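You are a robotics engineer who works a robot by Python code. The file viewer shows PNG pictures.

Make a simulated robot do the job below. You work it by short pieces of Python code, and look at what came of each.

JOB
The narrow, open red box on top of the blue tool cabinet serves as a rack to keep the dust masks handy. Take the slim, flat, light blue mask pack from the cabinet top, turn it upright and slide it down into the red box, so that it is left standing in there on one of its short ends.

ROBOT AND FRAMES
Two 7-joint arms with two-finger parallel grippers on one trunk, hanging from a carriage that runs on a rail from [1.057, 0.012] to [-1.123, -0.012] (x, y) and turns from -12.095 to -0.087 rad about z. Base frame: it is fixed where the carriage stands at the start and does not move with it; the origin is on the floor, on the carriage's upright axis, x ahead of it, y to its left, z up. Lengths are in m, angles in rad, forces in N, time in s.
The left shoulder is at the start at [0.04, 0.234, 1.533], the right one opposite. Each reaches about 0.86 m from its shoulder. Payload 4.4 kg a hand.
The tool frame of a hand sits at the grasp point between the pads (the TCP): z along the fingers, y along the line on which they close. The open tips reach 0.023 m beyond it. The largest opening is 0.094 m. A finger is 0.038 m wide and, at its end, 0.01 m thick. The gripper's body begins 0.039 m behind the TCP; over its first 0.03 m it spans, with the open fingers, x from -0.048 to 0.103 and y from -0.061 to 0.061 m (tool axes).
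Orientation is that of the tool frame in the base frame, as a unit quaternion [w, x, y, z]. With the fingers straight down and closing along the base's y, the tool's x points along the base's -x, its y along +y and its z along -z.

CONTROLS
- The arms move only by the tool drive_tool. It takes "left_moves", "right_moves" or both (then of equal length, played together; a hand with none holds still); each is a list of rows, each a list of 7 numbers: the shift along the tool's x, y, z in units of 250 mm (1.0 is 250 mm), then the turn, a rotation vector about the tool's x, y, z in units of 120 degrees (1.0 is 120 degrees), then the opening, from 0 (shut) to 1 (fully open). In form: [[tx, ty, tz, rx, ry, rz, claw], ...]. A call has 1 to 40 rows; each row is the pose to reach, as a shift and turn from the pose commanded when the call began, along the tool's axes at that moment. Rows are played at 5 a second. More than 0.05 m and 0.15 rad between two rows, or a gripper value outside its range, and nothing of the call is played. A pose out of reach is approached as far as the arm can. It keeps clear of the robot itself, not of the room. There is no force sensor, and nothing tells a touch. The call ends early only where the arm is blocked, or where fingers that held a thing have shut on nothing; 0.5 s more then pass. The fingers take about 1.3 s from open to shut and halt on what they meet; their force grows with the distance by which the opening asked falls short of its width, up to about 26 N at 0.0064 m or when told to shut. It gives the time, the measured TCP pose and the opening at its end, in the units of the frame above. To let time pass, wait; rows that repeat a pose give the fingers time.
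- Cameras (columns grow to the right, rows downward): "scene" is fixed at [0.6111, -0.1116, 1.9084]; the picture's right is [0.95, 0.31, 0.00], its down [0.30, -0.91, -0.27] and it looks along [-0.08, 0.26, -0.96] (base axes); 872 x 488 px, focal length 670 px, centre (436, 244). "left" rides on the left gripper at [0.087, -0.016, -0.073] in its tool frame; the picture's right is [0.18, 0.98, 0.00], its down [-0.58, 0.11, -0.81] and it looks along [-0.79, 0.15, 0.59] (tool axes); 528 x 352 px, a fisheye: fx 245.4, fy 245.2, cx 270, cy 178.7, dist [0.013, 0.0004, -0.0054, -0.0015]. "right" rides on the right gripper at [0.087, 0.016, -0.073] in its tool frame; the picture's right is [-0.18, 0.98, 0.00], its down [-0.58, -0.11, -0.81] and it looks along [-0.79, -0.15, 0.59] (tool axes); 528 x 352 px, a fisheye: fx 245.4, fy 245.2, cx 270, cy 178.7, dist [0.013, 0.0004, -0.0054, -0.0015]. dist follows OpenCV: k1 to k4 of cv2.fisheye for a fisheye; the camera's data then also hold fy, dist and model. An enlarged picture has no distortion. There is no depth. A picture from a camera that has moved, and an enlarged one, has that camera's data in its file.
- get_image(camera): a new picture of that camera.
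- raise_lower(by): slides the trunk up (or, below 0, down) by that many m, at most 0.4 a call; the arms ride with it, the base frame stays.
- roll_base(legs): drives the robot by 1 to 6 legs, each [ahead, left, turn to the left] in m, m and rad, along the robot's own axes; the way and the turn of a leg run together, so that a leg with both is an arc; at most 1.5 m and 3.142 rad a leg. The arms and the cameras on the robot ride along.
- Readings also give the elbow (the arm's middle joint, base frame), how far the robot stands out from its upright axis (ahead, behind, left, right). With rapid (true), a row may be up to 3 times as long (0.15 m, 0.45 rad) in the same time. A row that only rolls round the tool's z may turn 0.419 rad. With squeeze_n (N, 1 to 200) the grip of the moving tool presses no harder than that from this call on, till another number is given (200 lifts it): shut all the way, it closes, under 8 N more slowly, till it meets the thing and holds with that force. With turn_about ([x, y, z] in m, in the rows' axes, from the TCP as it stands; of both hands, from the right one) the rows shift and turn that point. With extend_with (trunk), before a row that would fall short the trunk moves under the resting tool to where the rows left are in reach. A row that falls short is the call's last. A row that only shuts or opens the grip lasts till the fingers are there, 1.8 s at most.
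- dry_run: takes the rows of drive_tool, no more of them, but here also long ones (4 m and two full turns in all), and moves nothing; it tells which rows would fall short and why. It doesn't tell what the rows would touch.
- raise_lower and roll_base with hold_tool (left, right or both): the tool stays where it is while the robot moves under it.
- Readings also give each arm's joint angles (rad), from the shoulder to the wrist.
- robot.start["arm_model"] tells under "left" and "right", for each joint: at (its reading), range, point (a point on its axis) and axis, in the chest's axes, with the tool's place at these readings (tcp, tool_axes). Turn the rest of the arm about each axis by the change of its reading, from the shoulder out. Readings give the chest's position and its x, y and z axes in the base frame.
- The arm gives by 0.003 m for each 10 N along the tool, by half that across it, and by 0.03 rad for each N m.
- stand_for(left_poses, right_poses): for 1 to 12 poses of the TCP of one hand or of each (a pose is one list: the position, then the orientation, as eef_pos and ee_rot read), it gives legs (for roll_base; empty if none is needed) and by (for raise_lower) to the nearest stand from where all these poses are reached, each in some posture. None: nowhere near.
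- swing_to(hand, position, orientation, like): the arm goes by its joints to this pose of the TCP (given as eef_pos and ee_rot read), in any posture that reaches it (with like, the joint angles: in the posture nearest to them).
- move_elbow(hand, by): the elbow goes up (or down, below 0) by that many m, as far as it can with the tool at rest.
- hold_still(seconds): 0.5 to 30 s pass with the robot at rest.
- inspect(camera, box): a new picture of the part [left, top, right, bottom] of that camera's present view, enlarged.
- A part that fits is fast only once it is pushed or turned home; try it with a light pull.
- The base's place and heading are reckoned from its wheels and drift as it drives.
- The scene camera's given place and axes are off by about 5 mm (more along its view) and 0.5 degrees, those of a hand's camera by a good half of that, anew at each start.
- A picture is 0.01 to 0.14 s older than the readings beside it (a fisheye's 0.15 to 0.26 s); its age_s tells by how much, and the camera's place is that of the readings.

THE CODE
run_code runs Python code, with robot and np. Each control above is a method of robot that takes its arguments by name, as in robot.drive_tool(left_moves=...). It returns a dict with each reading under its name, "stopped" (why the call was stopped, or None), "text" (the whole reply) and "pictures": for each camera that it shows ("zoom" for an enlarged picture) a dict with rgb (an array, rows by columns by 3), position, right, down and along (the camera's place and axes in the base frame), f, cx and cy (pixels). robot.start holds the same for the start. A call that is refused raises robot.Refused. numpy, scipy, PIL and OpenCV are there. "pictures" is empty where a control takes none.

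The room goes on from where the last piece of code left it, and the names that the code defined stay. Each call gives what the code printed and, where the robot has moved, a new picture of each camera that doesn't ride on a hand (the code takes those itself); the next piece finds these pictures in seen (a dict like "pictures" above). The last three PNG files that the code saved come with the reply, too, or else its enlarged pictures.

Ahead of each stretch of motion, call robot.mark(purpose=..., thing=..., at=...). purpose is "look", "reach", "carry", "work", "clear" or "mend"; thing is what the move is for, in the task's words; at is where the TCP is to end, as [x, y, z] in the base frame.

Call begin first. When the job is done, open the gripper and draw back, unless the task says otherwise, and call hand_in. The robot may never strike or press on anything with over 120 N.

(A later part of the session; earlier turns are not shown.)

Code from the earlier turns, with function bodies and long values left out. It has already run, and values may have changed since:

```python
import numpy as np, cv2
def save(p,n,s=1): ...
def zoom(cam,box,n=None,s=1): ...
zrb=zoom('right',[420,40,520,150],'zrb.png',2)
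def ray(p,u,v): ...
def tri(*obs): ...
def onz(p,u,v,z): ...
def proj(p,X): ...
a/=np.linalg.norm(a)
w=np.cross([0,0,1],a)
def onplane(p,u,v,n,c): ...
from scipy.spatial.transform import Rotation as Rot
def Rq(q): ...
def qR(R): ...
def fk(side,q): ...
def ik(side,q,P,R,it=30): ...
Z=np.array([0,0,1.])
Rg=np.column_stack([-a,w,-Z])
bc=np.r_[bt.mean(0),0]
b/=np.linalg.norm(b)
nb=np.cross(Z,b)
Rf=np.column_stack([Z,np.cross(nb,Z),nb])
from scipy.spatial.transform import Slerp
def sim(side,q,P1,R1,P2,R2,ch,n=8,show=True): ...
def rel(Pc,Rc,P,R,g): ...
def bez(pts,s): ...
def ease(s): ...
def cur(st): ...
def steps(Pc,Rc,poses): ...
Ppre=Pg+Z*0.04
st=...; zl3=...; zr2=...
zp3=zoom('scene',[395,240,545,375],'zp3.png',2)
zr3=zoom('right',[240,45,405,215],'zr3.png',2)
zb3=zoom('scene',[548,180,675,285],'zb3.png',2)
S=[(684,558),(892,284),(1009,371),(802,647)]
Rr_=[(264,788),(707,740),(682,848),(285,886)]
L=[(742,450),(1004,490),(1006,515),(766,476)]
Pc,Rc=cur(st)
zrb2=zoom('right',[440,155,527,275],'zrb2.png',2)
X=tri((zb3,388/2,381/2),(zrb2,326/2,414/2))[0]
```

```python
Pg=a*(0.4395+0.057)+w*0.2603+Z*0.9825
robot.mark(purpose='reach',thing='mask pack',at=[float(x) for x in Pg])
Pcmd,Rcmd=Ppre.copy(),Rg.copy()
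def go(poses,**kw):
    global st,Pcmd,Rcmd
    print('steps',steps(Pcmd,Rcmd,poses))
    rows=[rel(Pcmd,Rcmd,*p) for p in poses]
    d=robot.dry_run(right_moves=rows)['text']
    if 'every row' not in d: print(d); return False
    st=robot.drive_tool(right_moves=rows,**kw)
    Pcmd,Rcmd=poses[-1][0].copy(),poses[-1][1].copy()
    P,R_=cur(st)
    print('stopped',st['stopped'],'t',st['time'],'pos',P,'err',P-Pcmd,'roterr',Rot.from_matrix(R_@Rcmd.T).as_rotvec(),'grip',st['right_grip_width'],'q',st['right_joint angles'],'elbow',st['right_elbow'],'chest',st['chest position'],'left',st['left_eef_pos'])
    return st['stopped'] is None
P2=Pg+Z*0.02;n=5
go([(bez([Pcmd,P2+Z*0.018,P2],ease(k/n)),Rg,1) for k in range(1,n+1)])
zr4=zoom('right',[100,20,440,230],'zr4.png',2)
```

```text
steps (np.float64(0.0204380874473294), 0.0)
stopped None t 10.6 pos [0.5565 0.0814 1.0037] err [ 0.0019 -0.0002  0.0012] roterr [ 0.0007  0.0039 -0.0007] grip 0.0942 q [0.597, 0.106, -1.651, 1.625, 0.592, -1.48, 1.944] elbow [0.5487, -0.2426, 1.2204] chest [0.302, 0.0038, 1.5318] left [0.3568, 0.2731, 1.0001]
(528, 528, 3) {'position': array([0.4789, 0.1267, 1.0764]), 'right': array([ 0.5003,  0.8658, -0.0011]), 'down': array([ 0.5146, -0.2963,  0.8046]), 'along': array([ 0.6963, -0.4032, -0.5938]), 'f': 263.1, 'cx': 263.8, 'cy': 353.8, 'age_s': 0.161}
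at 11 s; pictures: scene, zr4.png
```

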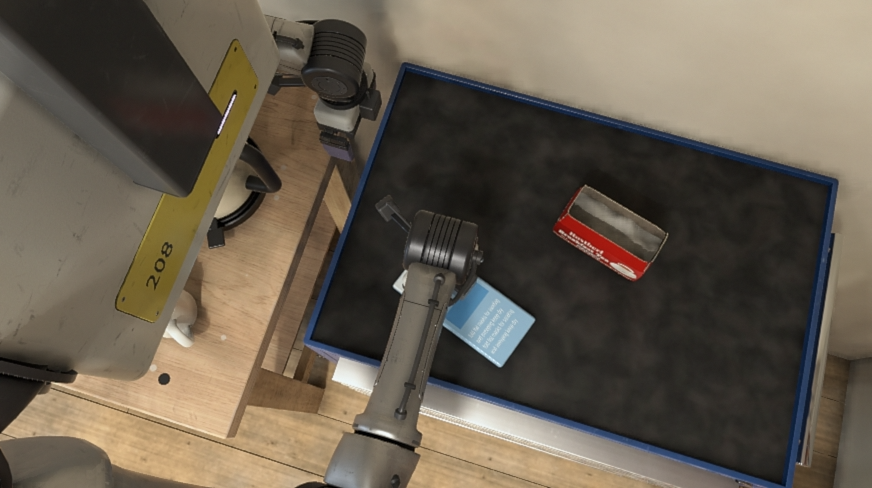

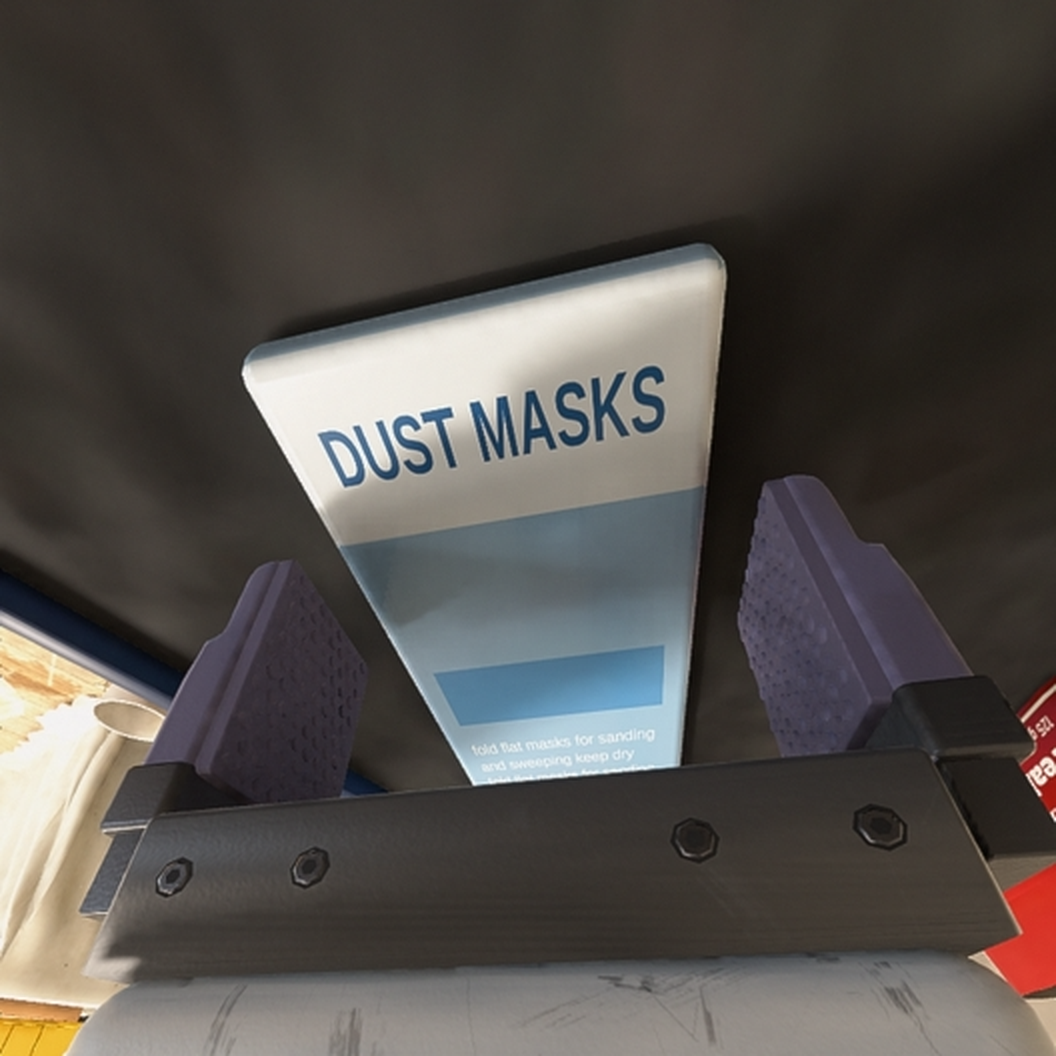

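```python
Pc,Rc=cur(st)
E=np.array([Rc.T@(onz(zr4,u/2,v/2,0.967)-Pc) for u,v in [(243,378),(339,548),(472,783),(727,275),(706,486),(682,763)]]);print(E)
off=E[:,1].mean()-0.0032;print('off',off)
for r4,r3 in zip([(433,673),(664,645),(663,704),(459,726)],Rr_):
    print(tri((zr4,r4[0]/2,r4[1]/2),(zr3,r3[0]/2,r3[1]/2)))
if abs(off)<0.0025:
    Pg2=Pg+w*off
    ok=go([(P2+(Pg2-P2)*s,Rg,1) for s in (0.4,0.8,1.0)]+[(Pg2,Rg,0)],squeeze_n=18)
    zr5=zoom('right',[100,20,440,230],'zr5.png',2)
    zl5=zoom('left',[40,170,125,260],'zl5.png',2)
```

```text
[[ 0.0557 -0.044   0.0369]
 [ 0.0166 -0.0442  0.0368]
 [-0.1074 -0.0445  0.0363]
 [ 0.0549  0.0443  0.0369]
 [ 0.0168  0.044   0.0367]
 [-0.1066  0.0443  0.0363]]
off -0.003232156762036141
(array([0.5679, 0.0428, 0.9747]), [0.0009, 0.0009])
(array([0.5911, 0.106 , 0.9742]), [0.0009, 0.0009])
(array([0.6168, 0.097 , 0.9748]), [0.0009, 0.0009])
(array([0.5923, 0.0346, 0.9763]), [0.001, 0.001])
at 11 s; pictures: none, as the robot has not moved
```

```python
Pg2=Pg-w*0.0025
ok=go([(P2-w*0.002-Z*0.006,Rg,1),(Pg2+Z*0.005,Rg,1),(Pg2,Rg,1),(Pg2,Rg,0)],squeeze_n=18)
zr5=zoom('right',[100,20,440,230],'zr5.png',2)
zl5=zoom('left',[40,170,125,260],'zl5.png',2)
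```

```text
steps (np.float64(0.009013878188659868), 0.0)
stopped None t 12.5 pos [0.5548 0.0796 0.9835] err [0.001  0.0004 0.001 ] roterr [ 0.      0.     -0.0026] grip 0.0844 q [0.576, 0.103, -1.66, 1.569, 0.569, -1.435, 1.927] elbow [0.5434, -0.24, 1.2123] chest [0.3022, 0.0037, 1.5318] left [0.3571, 0.2729, 1.0]
(528, 528, 3) {'position': array([0.478 , 0.1242, 1.0562]), 'right': array([ 0.5003,  0.8659, -0.0006]), 'down': array([ 0.5131, -0.2959,  0.8057]), 'along': array([ 0.6975, -0.4034, -0.5923]), 'f': 263.1, 'cx': 263.8, 'cy': 353.8, 'age_s': 0.154}
(528, 528, 3) {'position': array([0.2688, 0.257 , 1.0738]), 'right': array([-0.1826,  0.9832, -0.0001]), 'down': array([0.5807, 0.1079, 0.8069]), 'along': array([ 0.7934,  0.1474, -0.5907]), 'f': 693.3, 'cx': 990.6, 'cy': 106.2, 'age_s': 0.222}
at 13 s; pictures: scene, zr5.png, zl5.png
```

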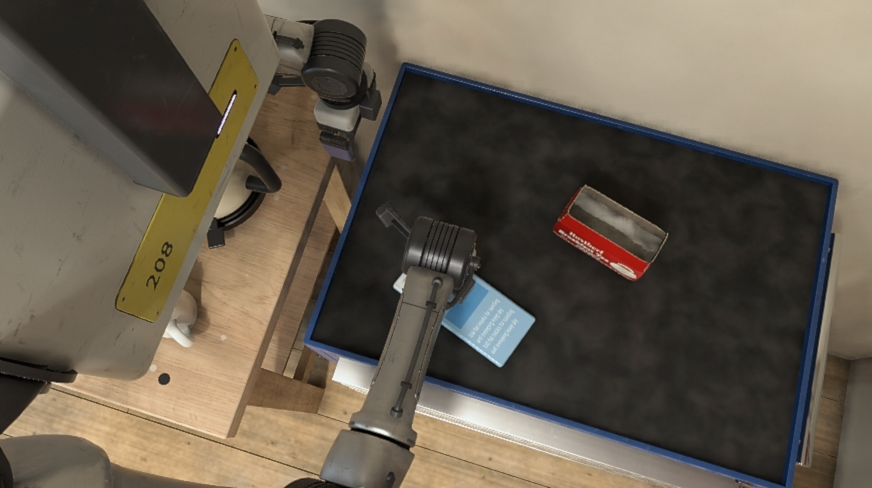

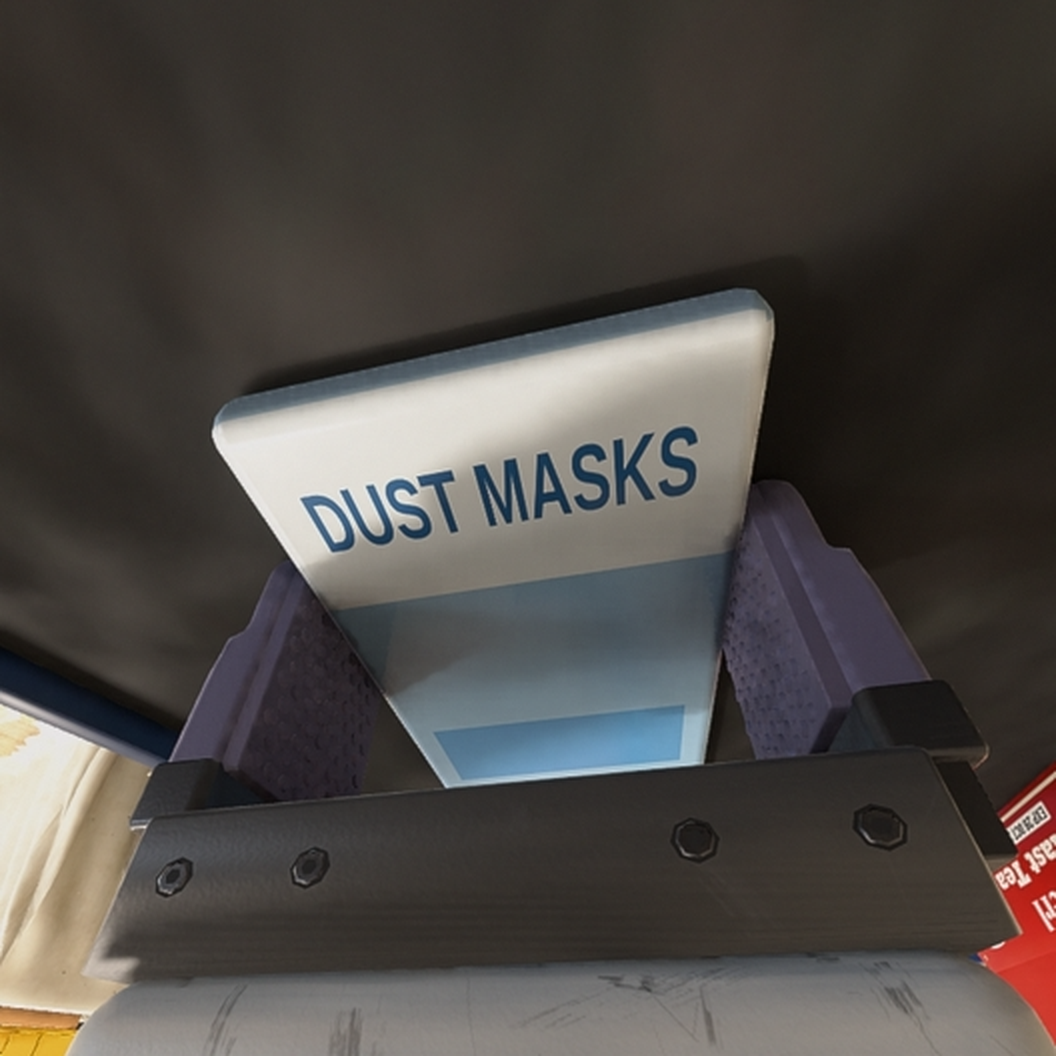

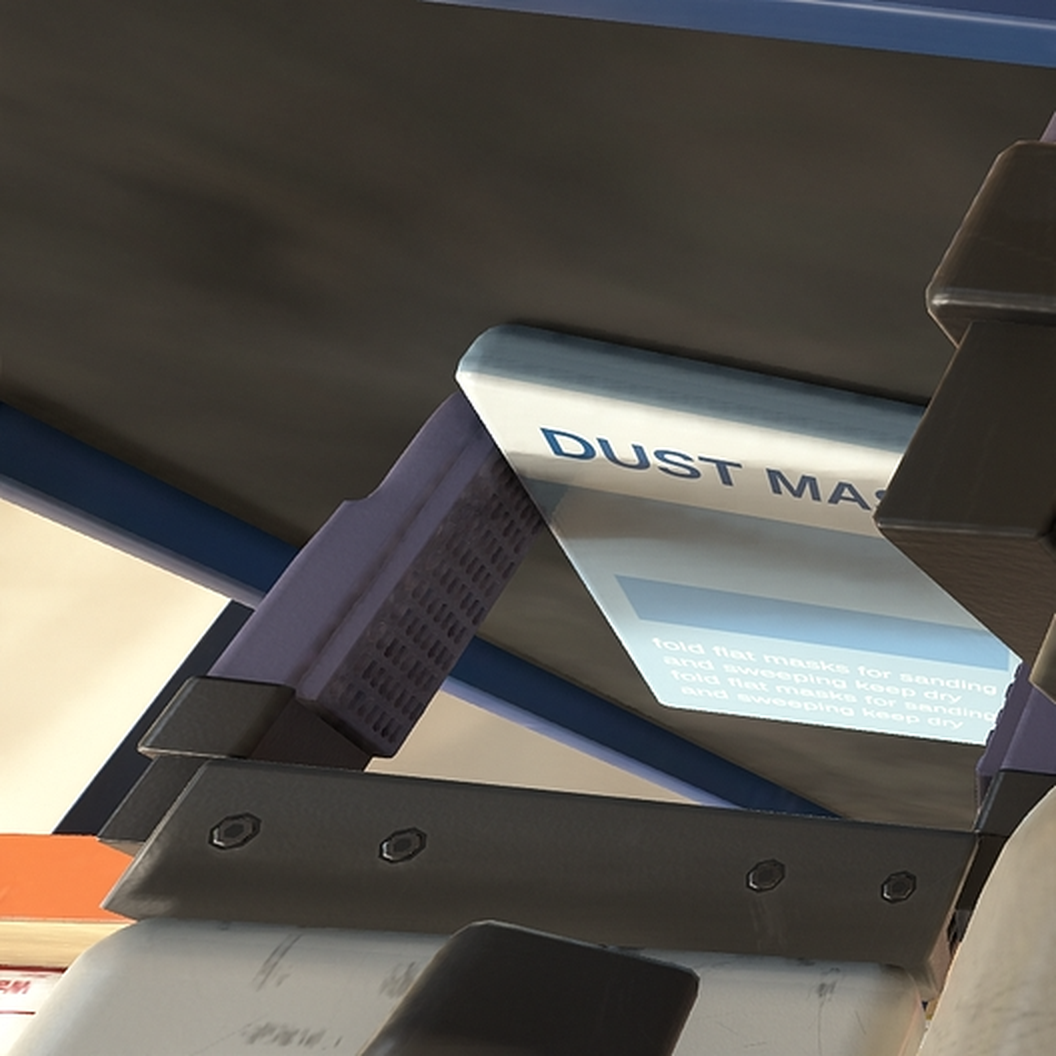

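```python
bc=np.array([0.758,0.2215,0]);mat=0.959
Pf=bc-nb*0.018+Z*(mat+0.002+0.135)
Pab=Pf+Z*0.105
n=20;sl=Slerp([0,1],Rot.from_matrix([Rg,Rf]))
ctrl=[Pcmd,Pcmd+Z*0.17,Pab+Z*0.03-np.array([0.08,0.05,0]),Pab]
poses=[(bez(ctrl,ease(k/n)),sl(ease((k/n-0.12)/0.86)).as_matrix(),0) for k in range(1,n+1)]
cor=np.array([[x,y,z] for x in(-0.135,0.057) for y in(-0.043,0.043) for z in(0.012,0.024)])
okp=True
for P,R_,g in poses:
    C=P+cor@R_.T
    dbox=min(np.linalg.norm([max(abs((c-bc)@b)-0.07,0),max(abs((c-bc)@nb)-0.032,0),max(c[2]-1.04,0)]) for c in C)
    print(P,round(C[:,2].min(),3),round(dbox,3)); okp&=dbox>0.02
if okp:
    robot.mark(purpose='carry',thing='mask pack',at=[float(x) for x in Pf])
    go(poses)
    zr6=zoom('right',[100,20,440,230],'zr6.png',2)
    zb6=zoom('scene',[520,120,720,320],'zb6.png',2)
    pl6=robot.get_image(camera='left')['pictures']['left'];save(pl6,'l.png',2)
```

```text
[0.5538 0.0792 0.9862] 0.962 0.126
[0.5541 0.0794 0.9966] 0.973 0.126
[0.5551 0.08   1.0125] 0.988 0.125
[0.5575 0.0815 1.0326] 1.003 0.126
[0.5619 0.0843 1.0554] 1.018 0.127
[0.5689 0.0887 1.0797] 1.031 0.127
[0.5786 0.0948 1.104 ] 1.042 0.126
[0.5912 0.1027 1.1273] 1.05 0.124
[0.6062 0.1122 1.1484] 1.056 0.12
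[0.6233 0.123  1.1667] 1.059 0.112
[0.6418 0.1346 1.1817] 1.061 0.101
[0.6608 0.1465 1.1931] 1.063 0.087
[0.6795 0.1583 1.2009] 1.063 0.071
[0.6972 0.1693 1.2054] 1.064 0.056
[0.7131 0.1794 1.2072] 1.065 0.042
[0.7268 0.1879 1.2069] 1.066 0.027
[0.7379 0.1949 1.2053] 1.066 0.026
[0.7461 0.2    1.2033] 1.066 0.026
[0.7511 0.2032 1.2016] 1.066 0.026
[0.7529 0.2042 1.201 ] 1.066 0.026
steps (np.float64(0.027660325075838214), 0.17941075840786752)
Traceback (most recent call last):
  File "code18", line 16, in <module>
    go(poses)
    ~~^^^^^^^
  File "code15", line 11, in go
    st=robot.drive_tool(right_moves=rows,**kw)
Refused: row 9 steps farther than a row can; nothing moved
at 13 s; pictures: scene
```

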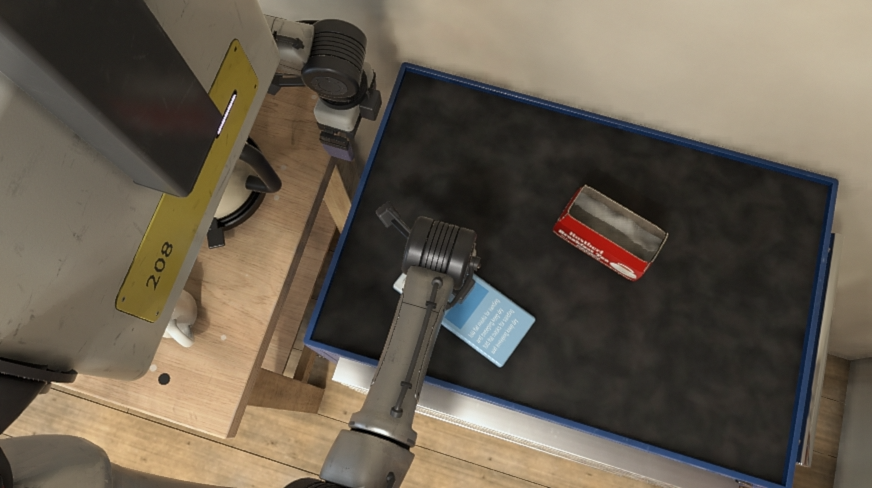

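```python
n=25
poses=[(bez(ctrl,ease(k/n)),sl(ease((k/n-0.11)/0.89)).as_matrix(),0) for k in range(1,n+1)]
robot.mark(purpose='carry',thing='mask pack',at=[float(x) for x in Pf])
go(poses)
zr6=zoom('right',[100,20,440,230],'zr6.png',2)
zb6=zoom('scene',[520,120,720,320],'zb6.png',2)
pl6=robot.get_image(camera='left')['pictures']['left'];save(pl6,'l.png',2)
```

```text
steps (np.float64(0.02215055131223802), 0.13906636210382237)
stopped None t 17.9 pos [0.7536 0.2042 1.201 ] err [ 0.0007 -0.      0.    ] roterr [ 0.002  -0.0003  0.0013] grip 0.0844 q [0.29, -0.098, -0.749, 1.438, 1.456, -0.536, 1.852] elbow [0.4652, -0.172, 1.1832] chest [0.3016, 0.0032, 1.5331] left [0.3569, 0.273, 1.0001]
(528, 528, 3) {'position': array([0.7505, 0.1285, 1.2888]), 'right': array([ 0.9427, -0.2794, -0.1823]), 'down': array([-0.3324, -0.7404, -0.5842]), 'along': array([ 0.0283,  0.6114, -0.7908]), 'f': 263.1, 'cx': 263.8, 'cy': 353.8, 'age_s': 0.163}
(488, 872, 3) {'position': array([ 0.6111, -0.1116,  1.9084]), 'right': array([0.9509, 0.3096, 0.    ]), 'down': array([ 0.2979, -0.9147, -0.2731]), 'along': array([-0.0845,  0.2596, -0.962 ]), 'f': 1635.7, 'cx': -13.0, 'cy': 302.6, 'age_s': 0.126}
at 18 s; pictures: scene, zr6.png, zb6.png, l.png
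```

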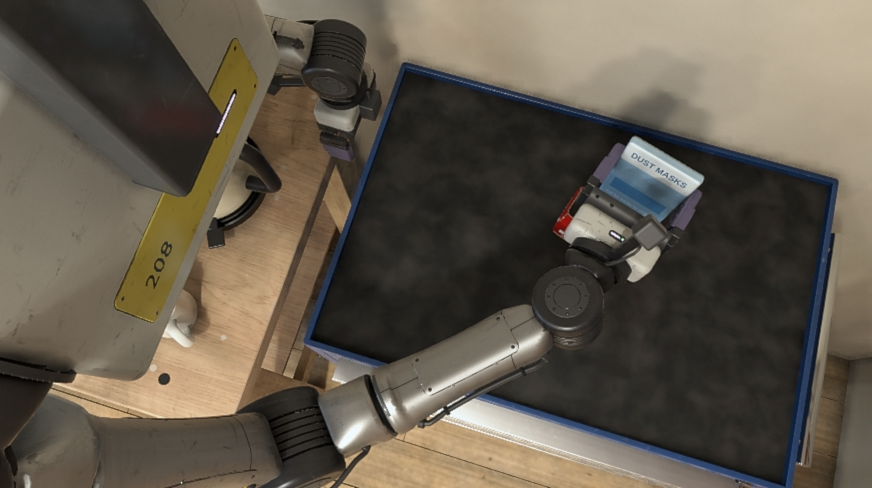

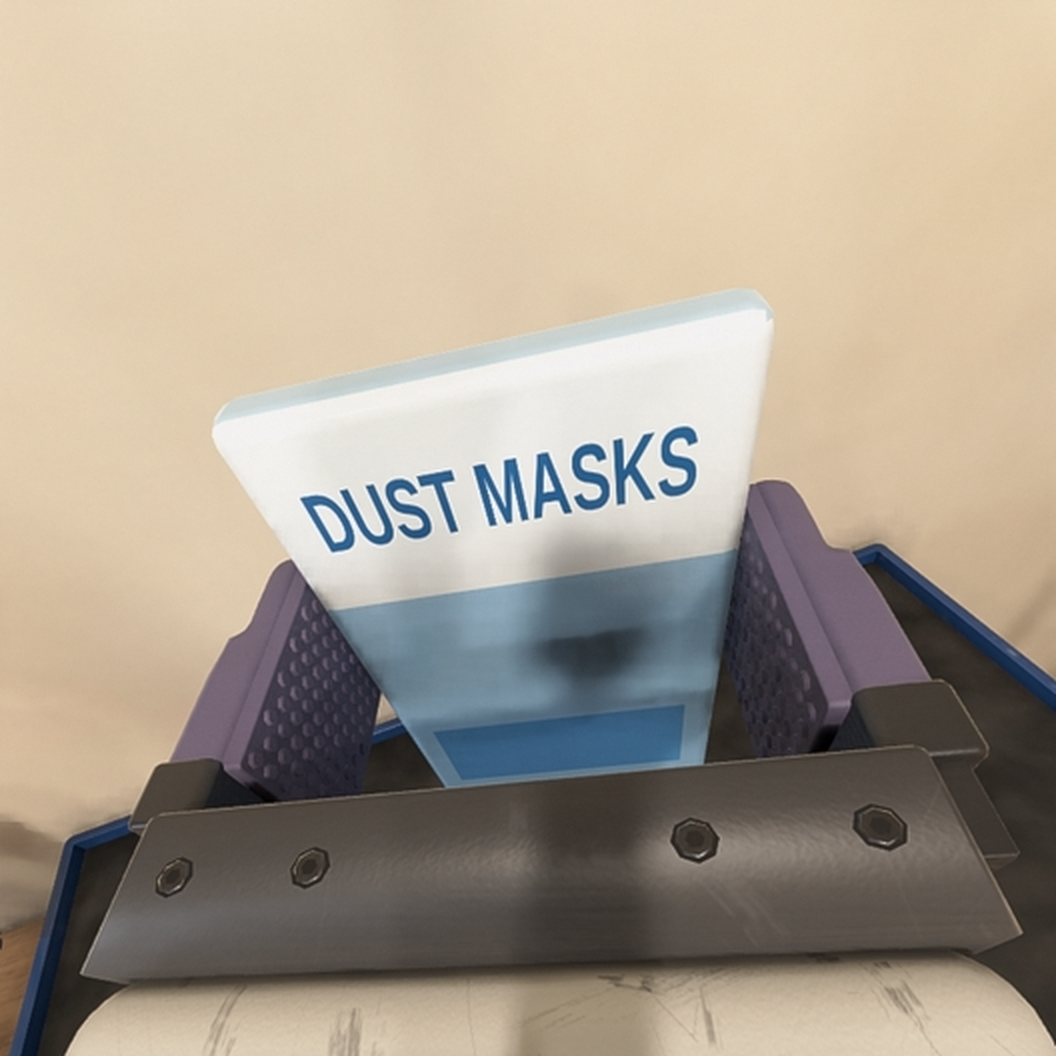

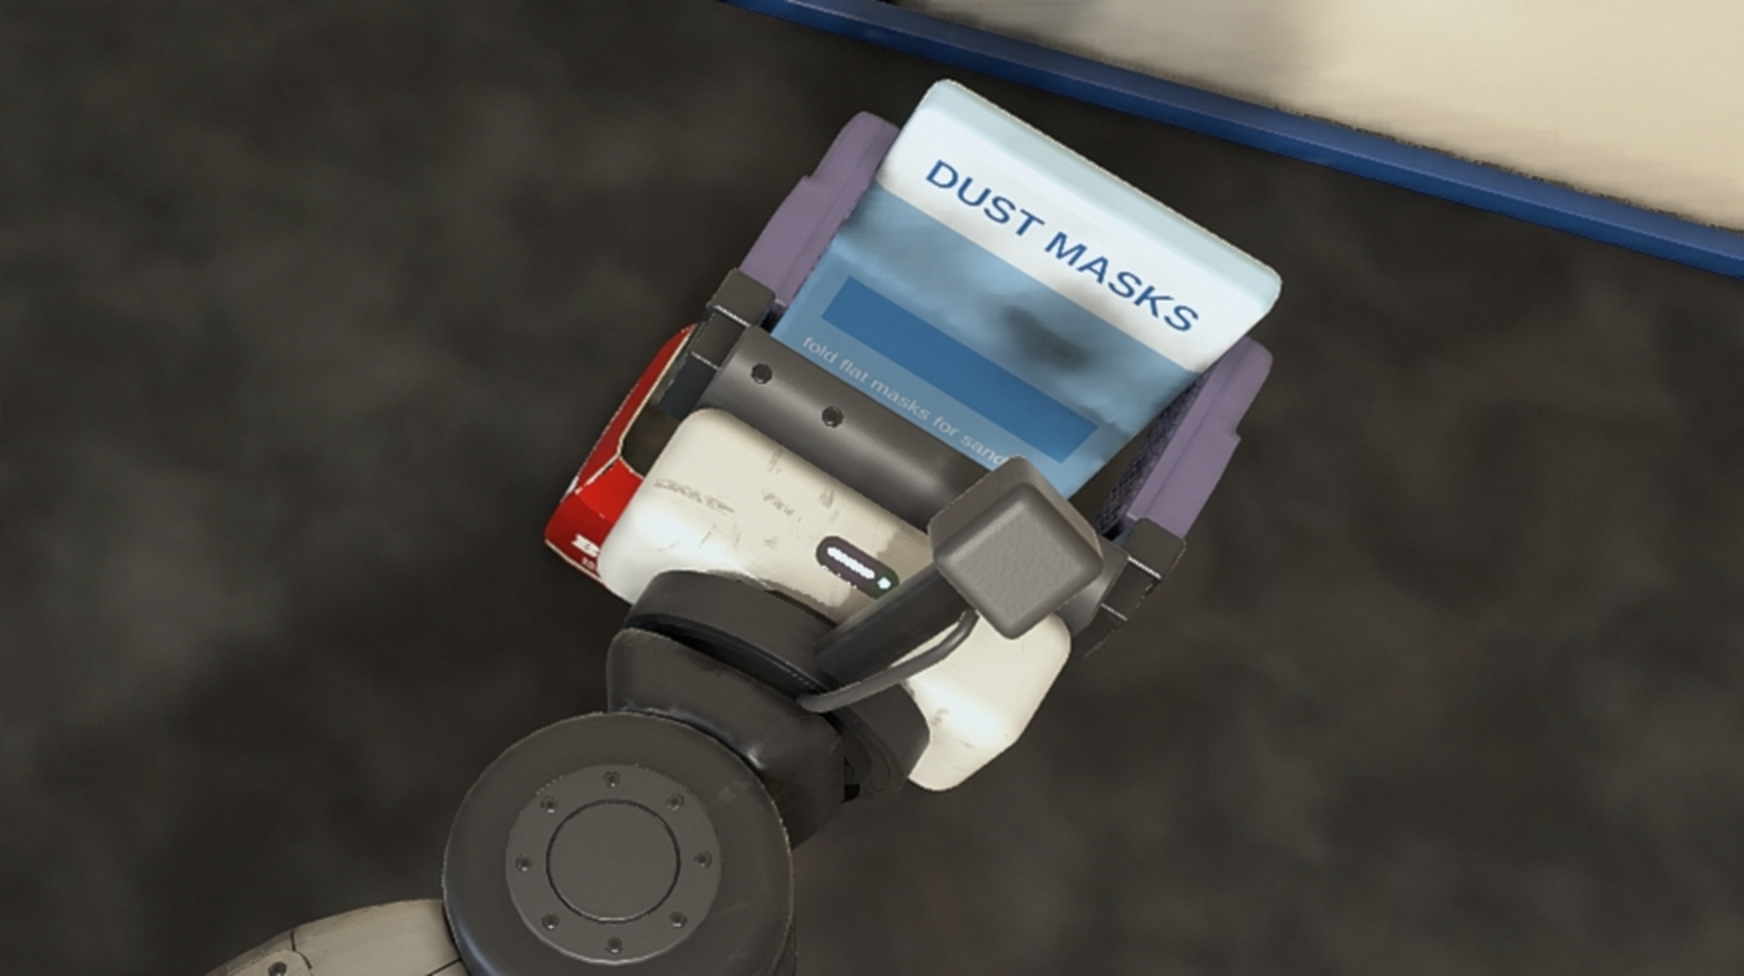

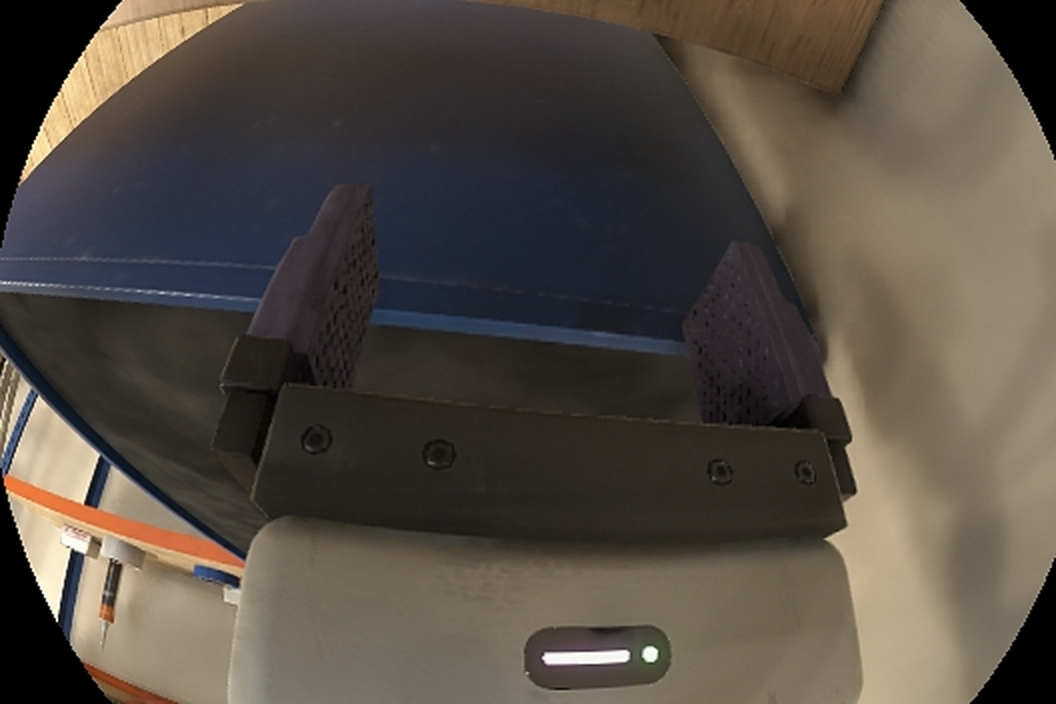

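```python
Pc,Rc=cur(st)
bcs=np.array([0.7603,0.2256,0])
S6=[(849,276),(1101,427),(1061,464),(821,316)];R6=[(433,731),(686,704),(681,758),(462,780)]
X=np.array([onz(zb6,u/2,v/2,Pc[2]-0.0435+d) for (u,v),d in zip(S6,[.0144,.0144,-.0144,-.0144])])
print(X,(X.mean(0)-bcs)@b,(X.mean(0)-bcs)@nb+0.006)
Y=[tri((zb6,s[0]/2,s[1]/2),(zr6,r_[0]/2,r_[1]/2)) for s,r_ in zip(S6,R6)];print(Y)
print('box corner now',onz(zb6,619/2,455/2,1.04),'before',onz(zb3,470/2,313/2,1.04))
print('TCP a at grasp',np.array([0.5548,0.0796,0])@a)
print(robot.dry_run(right_moves=[rel(Pcmd,Rcmd,Pf-Z*0.01,Rf,0)])['text'])
```

```text
[[0.7213 0.2308 1.1719]
 [0.7875 0.212  1.1719]
 [0.7872 0.2121 1.1431]
 [0.7216 0.2316 1.1431]] -0.004539022287320494 0.000511214115174137
[(array([0.7237, 0.2395, 1.1516]), [0.0009, 0.0009]), (array([0.7956, 0.2156, 1.1563]), [0.0054, 0.0054]), (array([0.7956, 0.216 , 1.1249]), [0.0057, 0.0057]), (array([0.7241, 0.2413, 1.1167]), [0.0023, 0.0023])]
box corner now [0.6928 0.2201 1.04  ] before [0.6931 0.2195 1.04  ]
TCP a at grasp 0.4973067409805149
every row is in reach
at 18 s; pictures: scene
```

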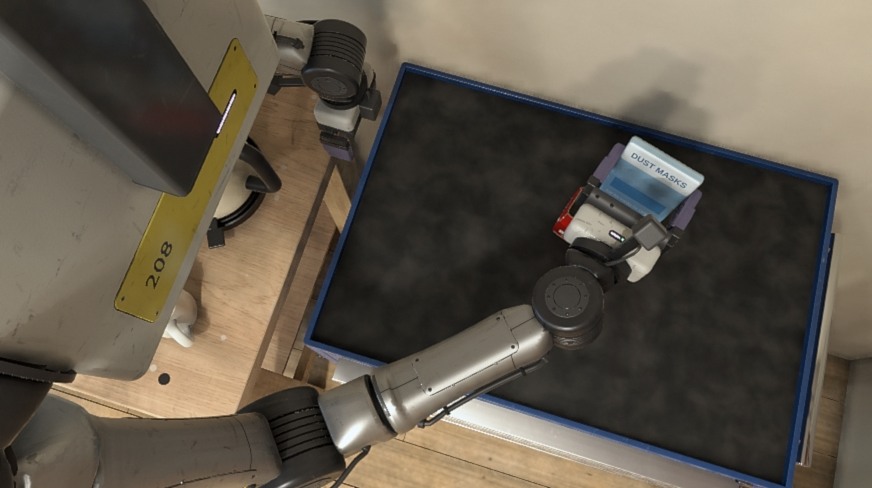

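```python
Pin=Pf+b*0.003;Pin[2]=1.0975
robot.mark(purpose='carry',thing='mask pack',at=[float(x) for x in Pin])
n=11
ctrl=[Pcmd,Pin+Z*0.03,Pin]
go([(bez(ctrl,ease(k/n)*0.6+0.4*k/n),Rf,0) for k in range(1,n+1)])
zr7=zoom('right',[100,20,440,230],'zr7.png',2)
zb7=zoom('scene',[520,140,700,320],'zb7.png',2)
def slip(p,p0=zr6):
    g=lambda x:cv2.cvtColor(cv2.resize(x['rgb'],None,fx=4,fy=4,interpolation=cv2.INTER_CUBIC),cv2.COLOR_RGB2GRAY)
    t=g(p0)[860:1100,700:1400];m=cv2.matchTemplate(g(p),t,cv2.TM_CCOEFF_NORMED);_,v,_,l=cv2.minMaxLoc(m)
    return (l[0]-700)/4,(l[1]-860)/4,v
print('slip px',slip(zr7))
```

```text
steps (np.float64(0.013220313542449522), 1.0470528898133508e-16)
stopped None t 20.7 pos [0.7567 0.2046 1.1008] err [0.0009 0.0012 0.0033] roterr [ 0.004  -0.0006  0.0033] grip 0.0844 q [0.293, -0.157, -0.707, 1.068, 1.916, -0.606, 1.248] elbow [0.4698, -0.1538, 1.1894] chest [0.3018, 0.0033, 1.5331] left [0.3571, 0.2732, 1.0]
(528, 528, 3) {'position': array([0.7525, 0.1294, 1.1876]), 'right': array([ 0.9426, -0.2775, -0.1859]), 'down': array([-0.3331, -0.7401, -0.5842]), 'along': array([ 0.0245,  0.6126, -0.79  ]), 'f': 263.1, 'cx': 263.8, 'cy': 353.8, 'age_s': 0.18}
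(488, 872, 3) {'position': array([ 0.6111, -0.1116,  1.9084]), 'right': array([0.9509, 0.3096, 0.    ]), 'down': array([ 0.2979, -0.9147, -0.2731]), 'along': array([-0.0845,  0.2596, -0.962 ]), 'f': 1817.5, 'cx': -35.7, 'cy': 282.0, 'age_s': 0.11}
slip px (0.0, 0.0, 0.9891648292541504)
at 21 s; pictures: scene, zr7.png, zb7.png
```

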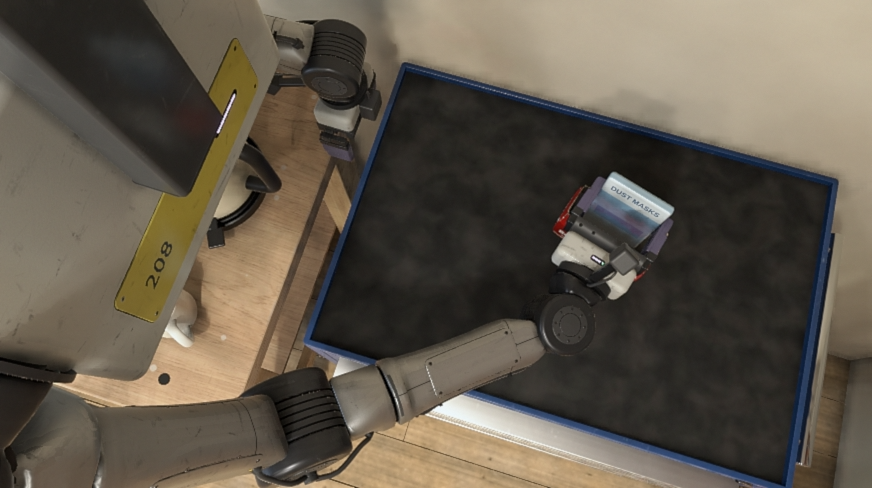

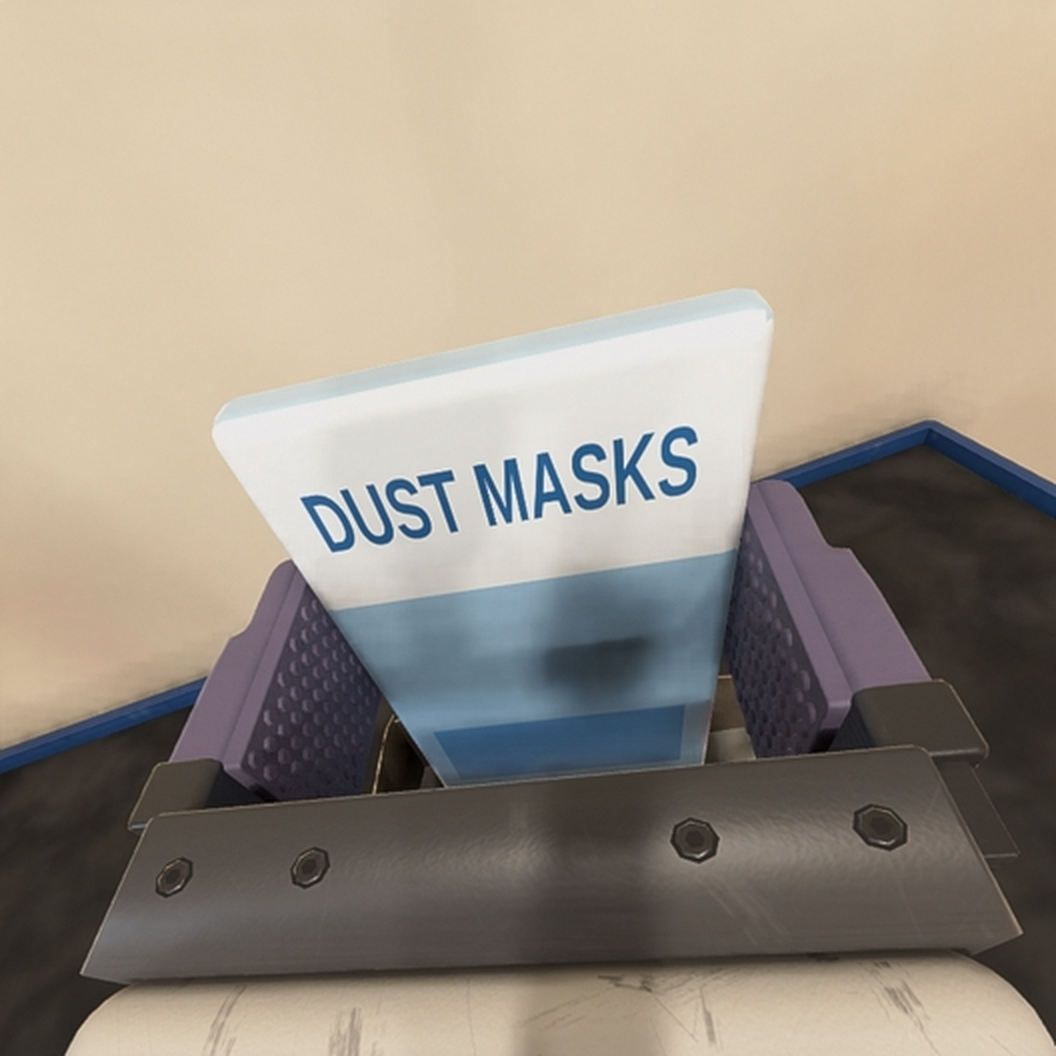

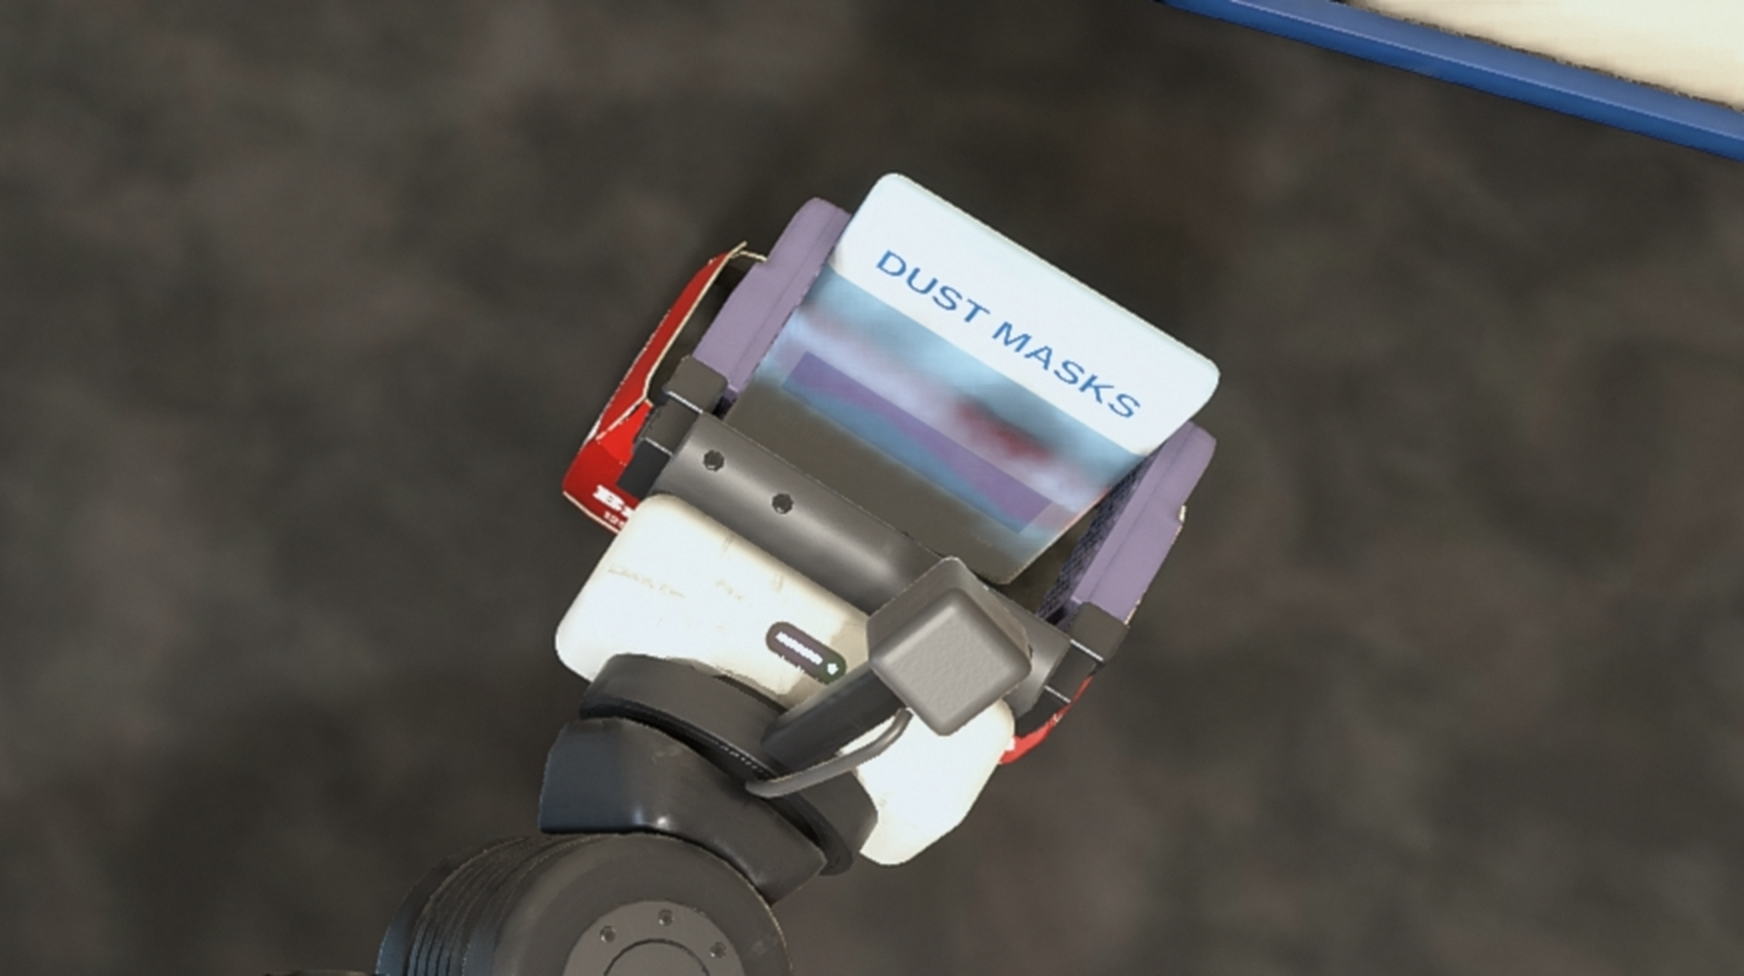

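```python
r=robot.get_image(camera='right');print(r['text'], r['pictures']['right']['position'])
go([(Pcmd-Z*0.002,Rf,0),(Pcmd-Z*0.0035,Rf,0)])
zr8=zoom('right',[100,20,440,230],'zr8.png',2)
zb8=zoom('scene',[520,140,700,320],'zb8.png',2)
print('slip px',slip(zr8))
```

```text
taken [0.7525 0.1294 1.1876]
steps (np.float64(0.0020000000000000018), 0.0)
stopped None t 21.9 pos [0.7578 0.2053 1.1011] err [0.002  0.0019 0.0071] roterr [ 0.0155 -0.0043 -0.0026] grip 0.0844 q [0.29, -0.166, -0.693, 1.058, 1.93, -0.618, 1.223] elbow [0.4669, -0.1508, 1.1851] chest [0.3021, 0.0034, 1.5329] left [0.3571, 0.2731, 1.0003]
(528, 528, 3) {'position': array([0.753 , 0.1294, 1.1873]), 'right': array([ 0.9426, -0.278 , -0.1849]), 'down': array([-0.3326, -0.7329, -0.5936]), 'along': array([ 0.0295,  0.621 , -0.7832]), 'f': 263.1, 'cx': 263.8, 'cy': 353.8, 'age_s': 0.165}
(488, 872, 3) {'position': array([ 0.6111, -0.1116,  1.9084]), 'right': array([0.9509, 0.3096, 0.    ]), 'down': array([ 0.2979, -0.9147, -0.2731]), 'along': array([-0.0845,  0.2596, -0.962 ]), 'f': 1817.5, 'cx': -35.7, 'cy': 282.0, 'age_s': 0.129}
slip px (-0.25, -2.75, 0.9763864278793335)
at 22 s; pictures: scene, zr8.png, zb8.png
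```

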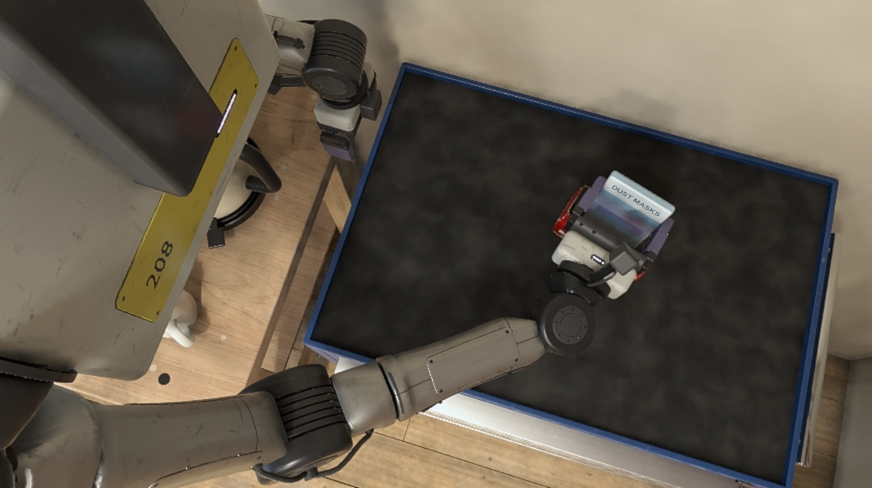

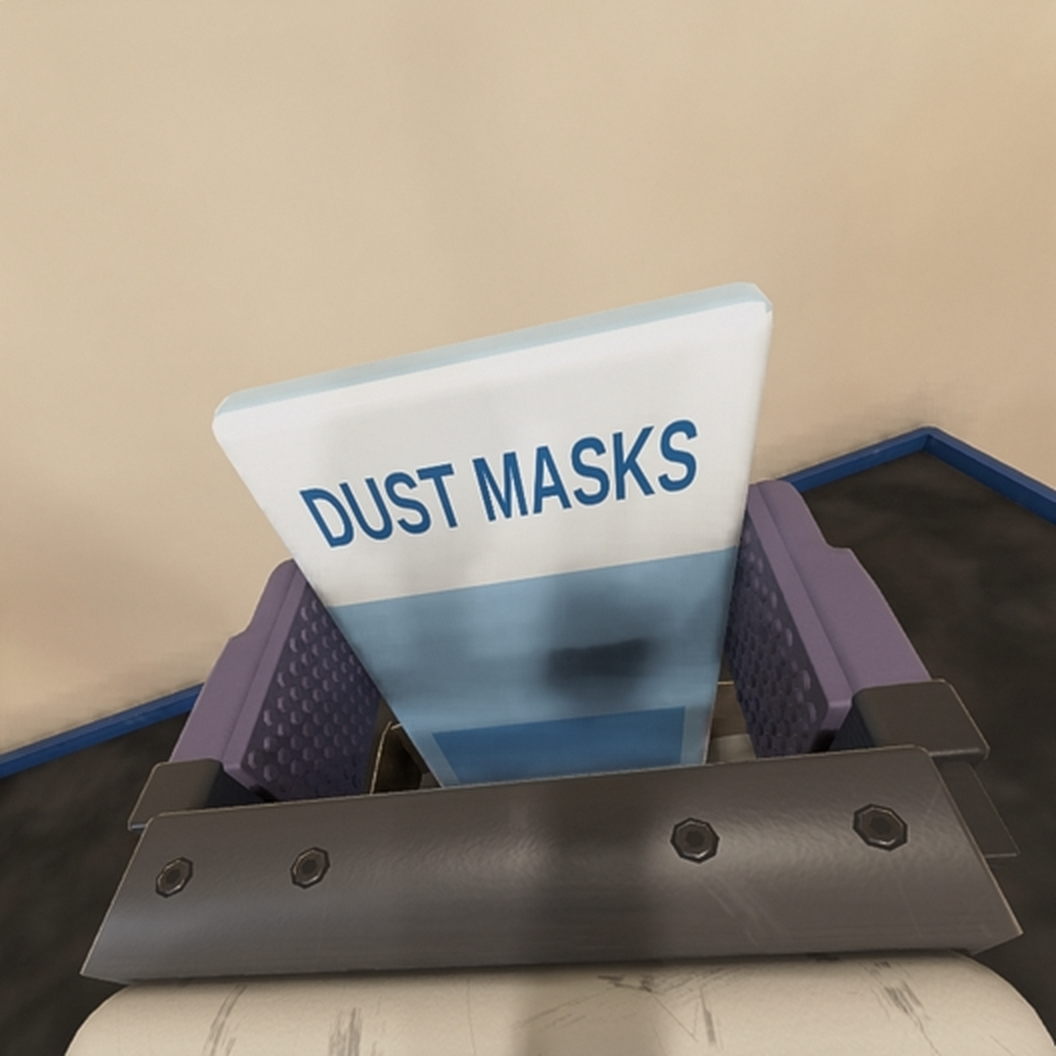

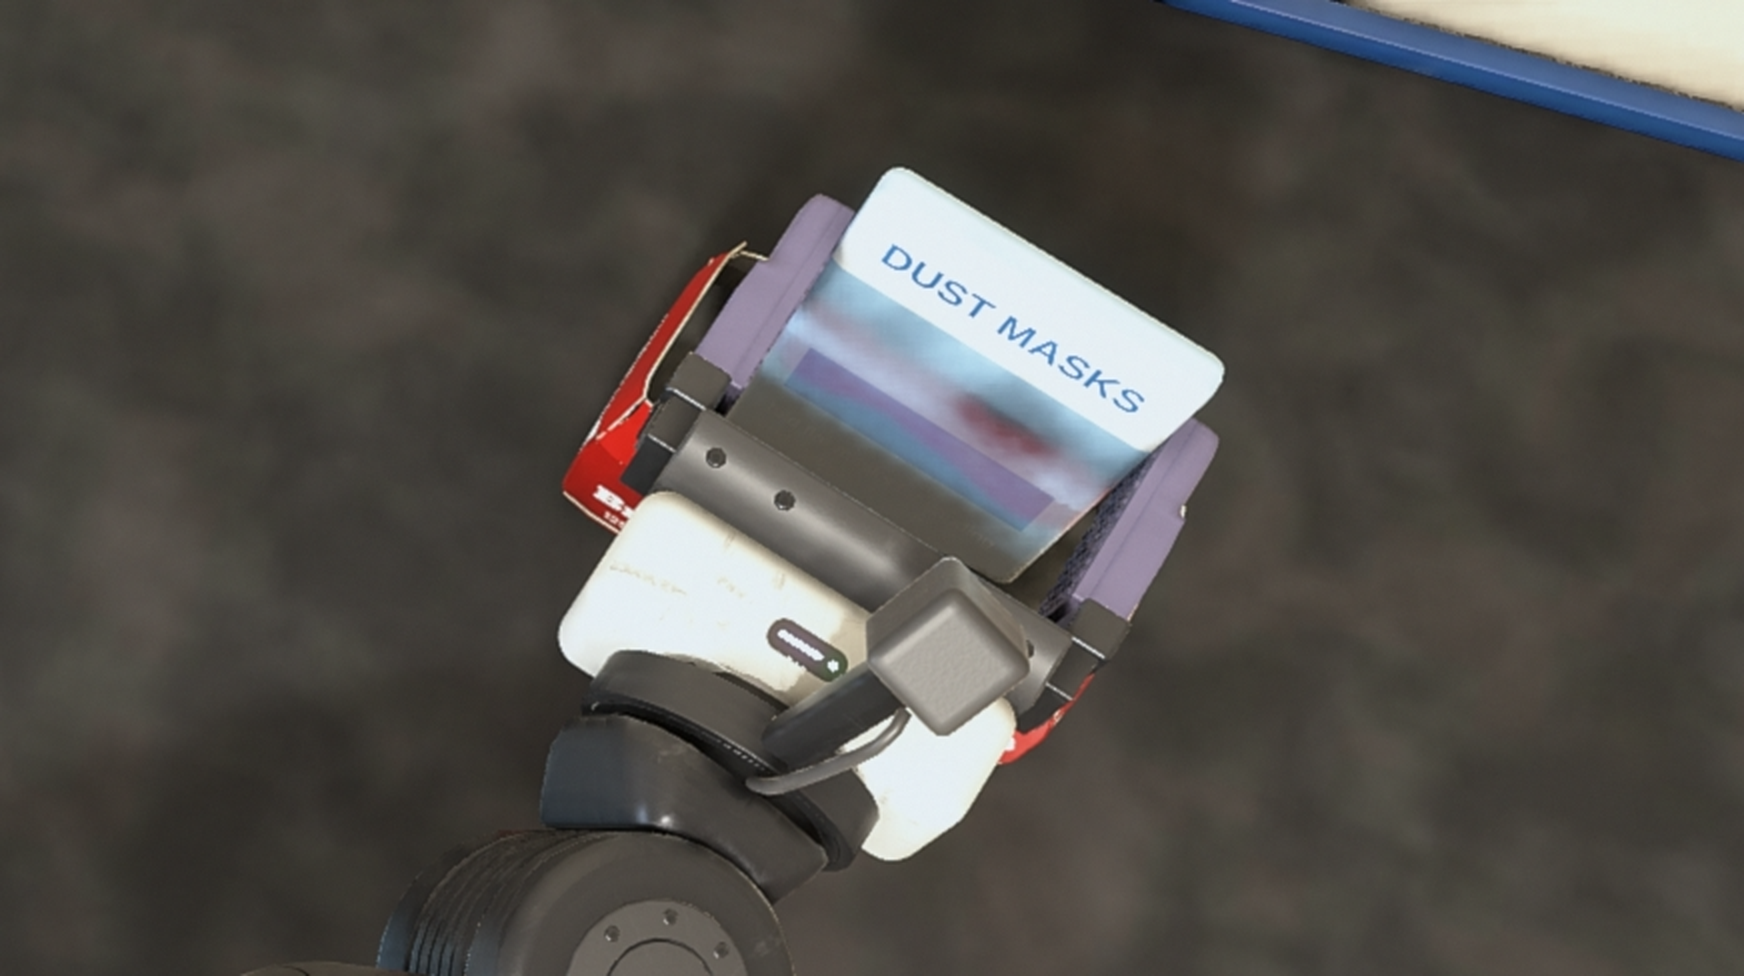

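```python
Prel=Pcmd+Z*0.0045
Pout=Prel-nb*0.11+Z*0.04
robot.mark(purpose='clear',thing='mask pack',at=[float(x) for x in Pout])
go([(Prel,Rf,0),(Prel,Rf,1)])
zr9=zoom('right',[100,20,440,230],'zr9.png',2)
zb9=zoom('scene',[520,140,700,320],'zb9.png',2)
```

```text
steps (np.float64(0.0044999999999999485), 0.0)
stopped None t 22.9 pos [0.7571 0.2043 1.0993] err [0.0013 0.0009 0.0008] roterr [0.0051 0.0003 0.0022] grip 0.0939 q [0.29, -0.159, -0.702, 1.065, 1.916, -0.609, 1.243] elbow [0.4705, -0.1522, 1.1879] chest [0.3018, 0.0032, 1.5328] left [0.3566, 0.2728, 1.0006]
(528, 528, 3) {'position': array([0.752 , 0.1295, 1.1851]), 'right': array([ 0.9421, -0.2785, -0.187 ]), 'down': array([-0.3346, -0.7392, -0.5844]), 'along': array([ 0.0244,  0.6131, -0.7896]), 'f': 263.1, 'cx': 263.8, 'cy': 353.8, 'age_s': 0.17}
(488, 872, 3) {'position': array([ 0.6111, -0.1116,  1.9084]), 'right': array([0.9509, 0.3096, 0.    ]), 'down': array([ 0.2979, -0.9147, -0.2731]), 'along': array([-0.0845,  0.2596, -0.962 ]), 'f': 1817.5, 'cx': -35.7, 'cy': 282.0, 'age_s': 0.133}
at 23 s; pictures: scene, zr9.png, zb9.png
```

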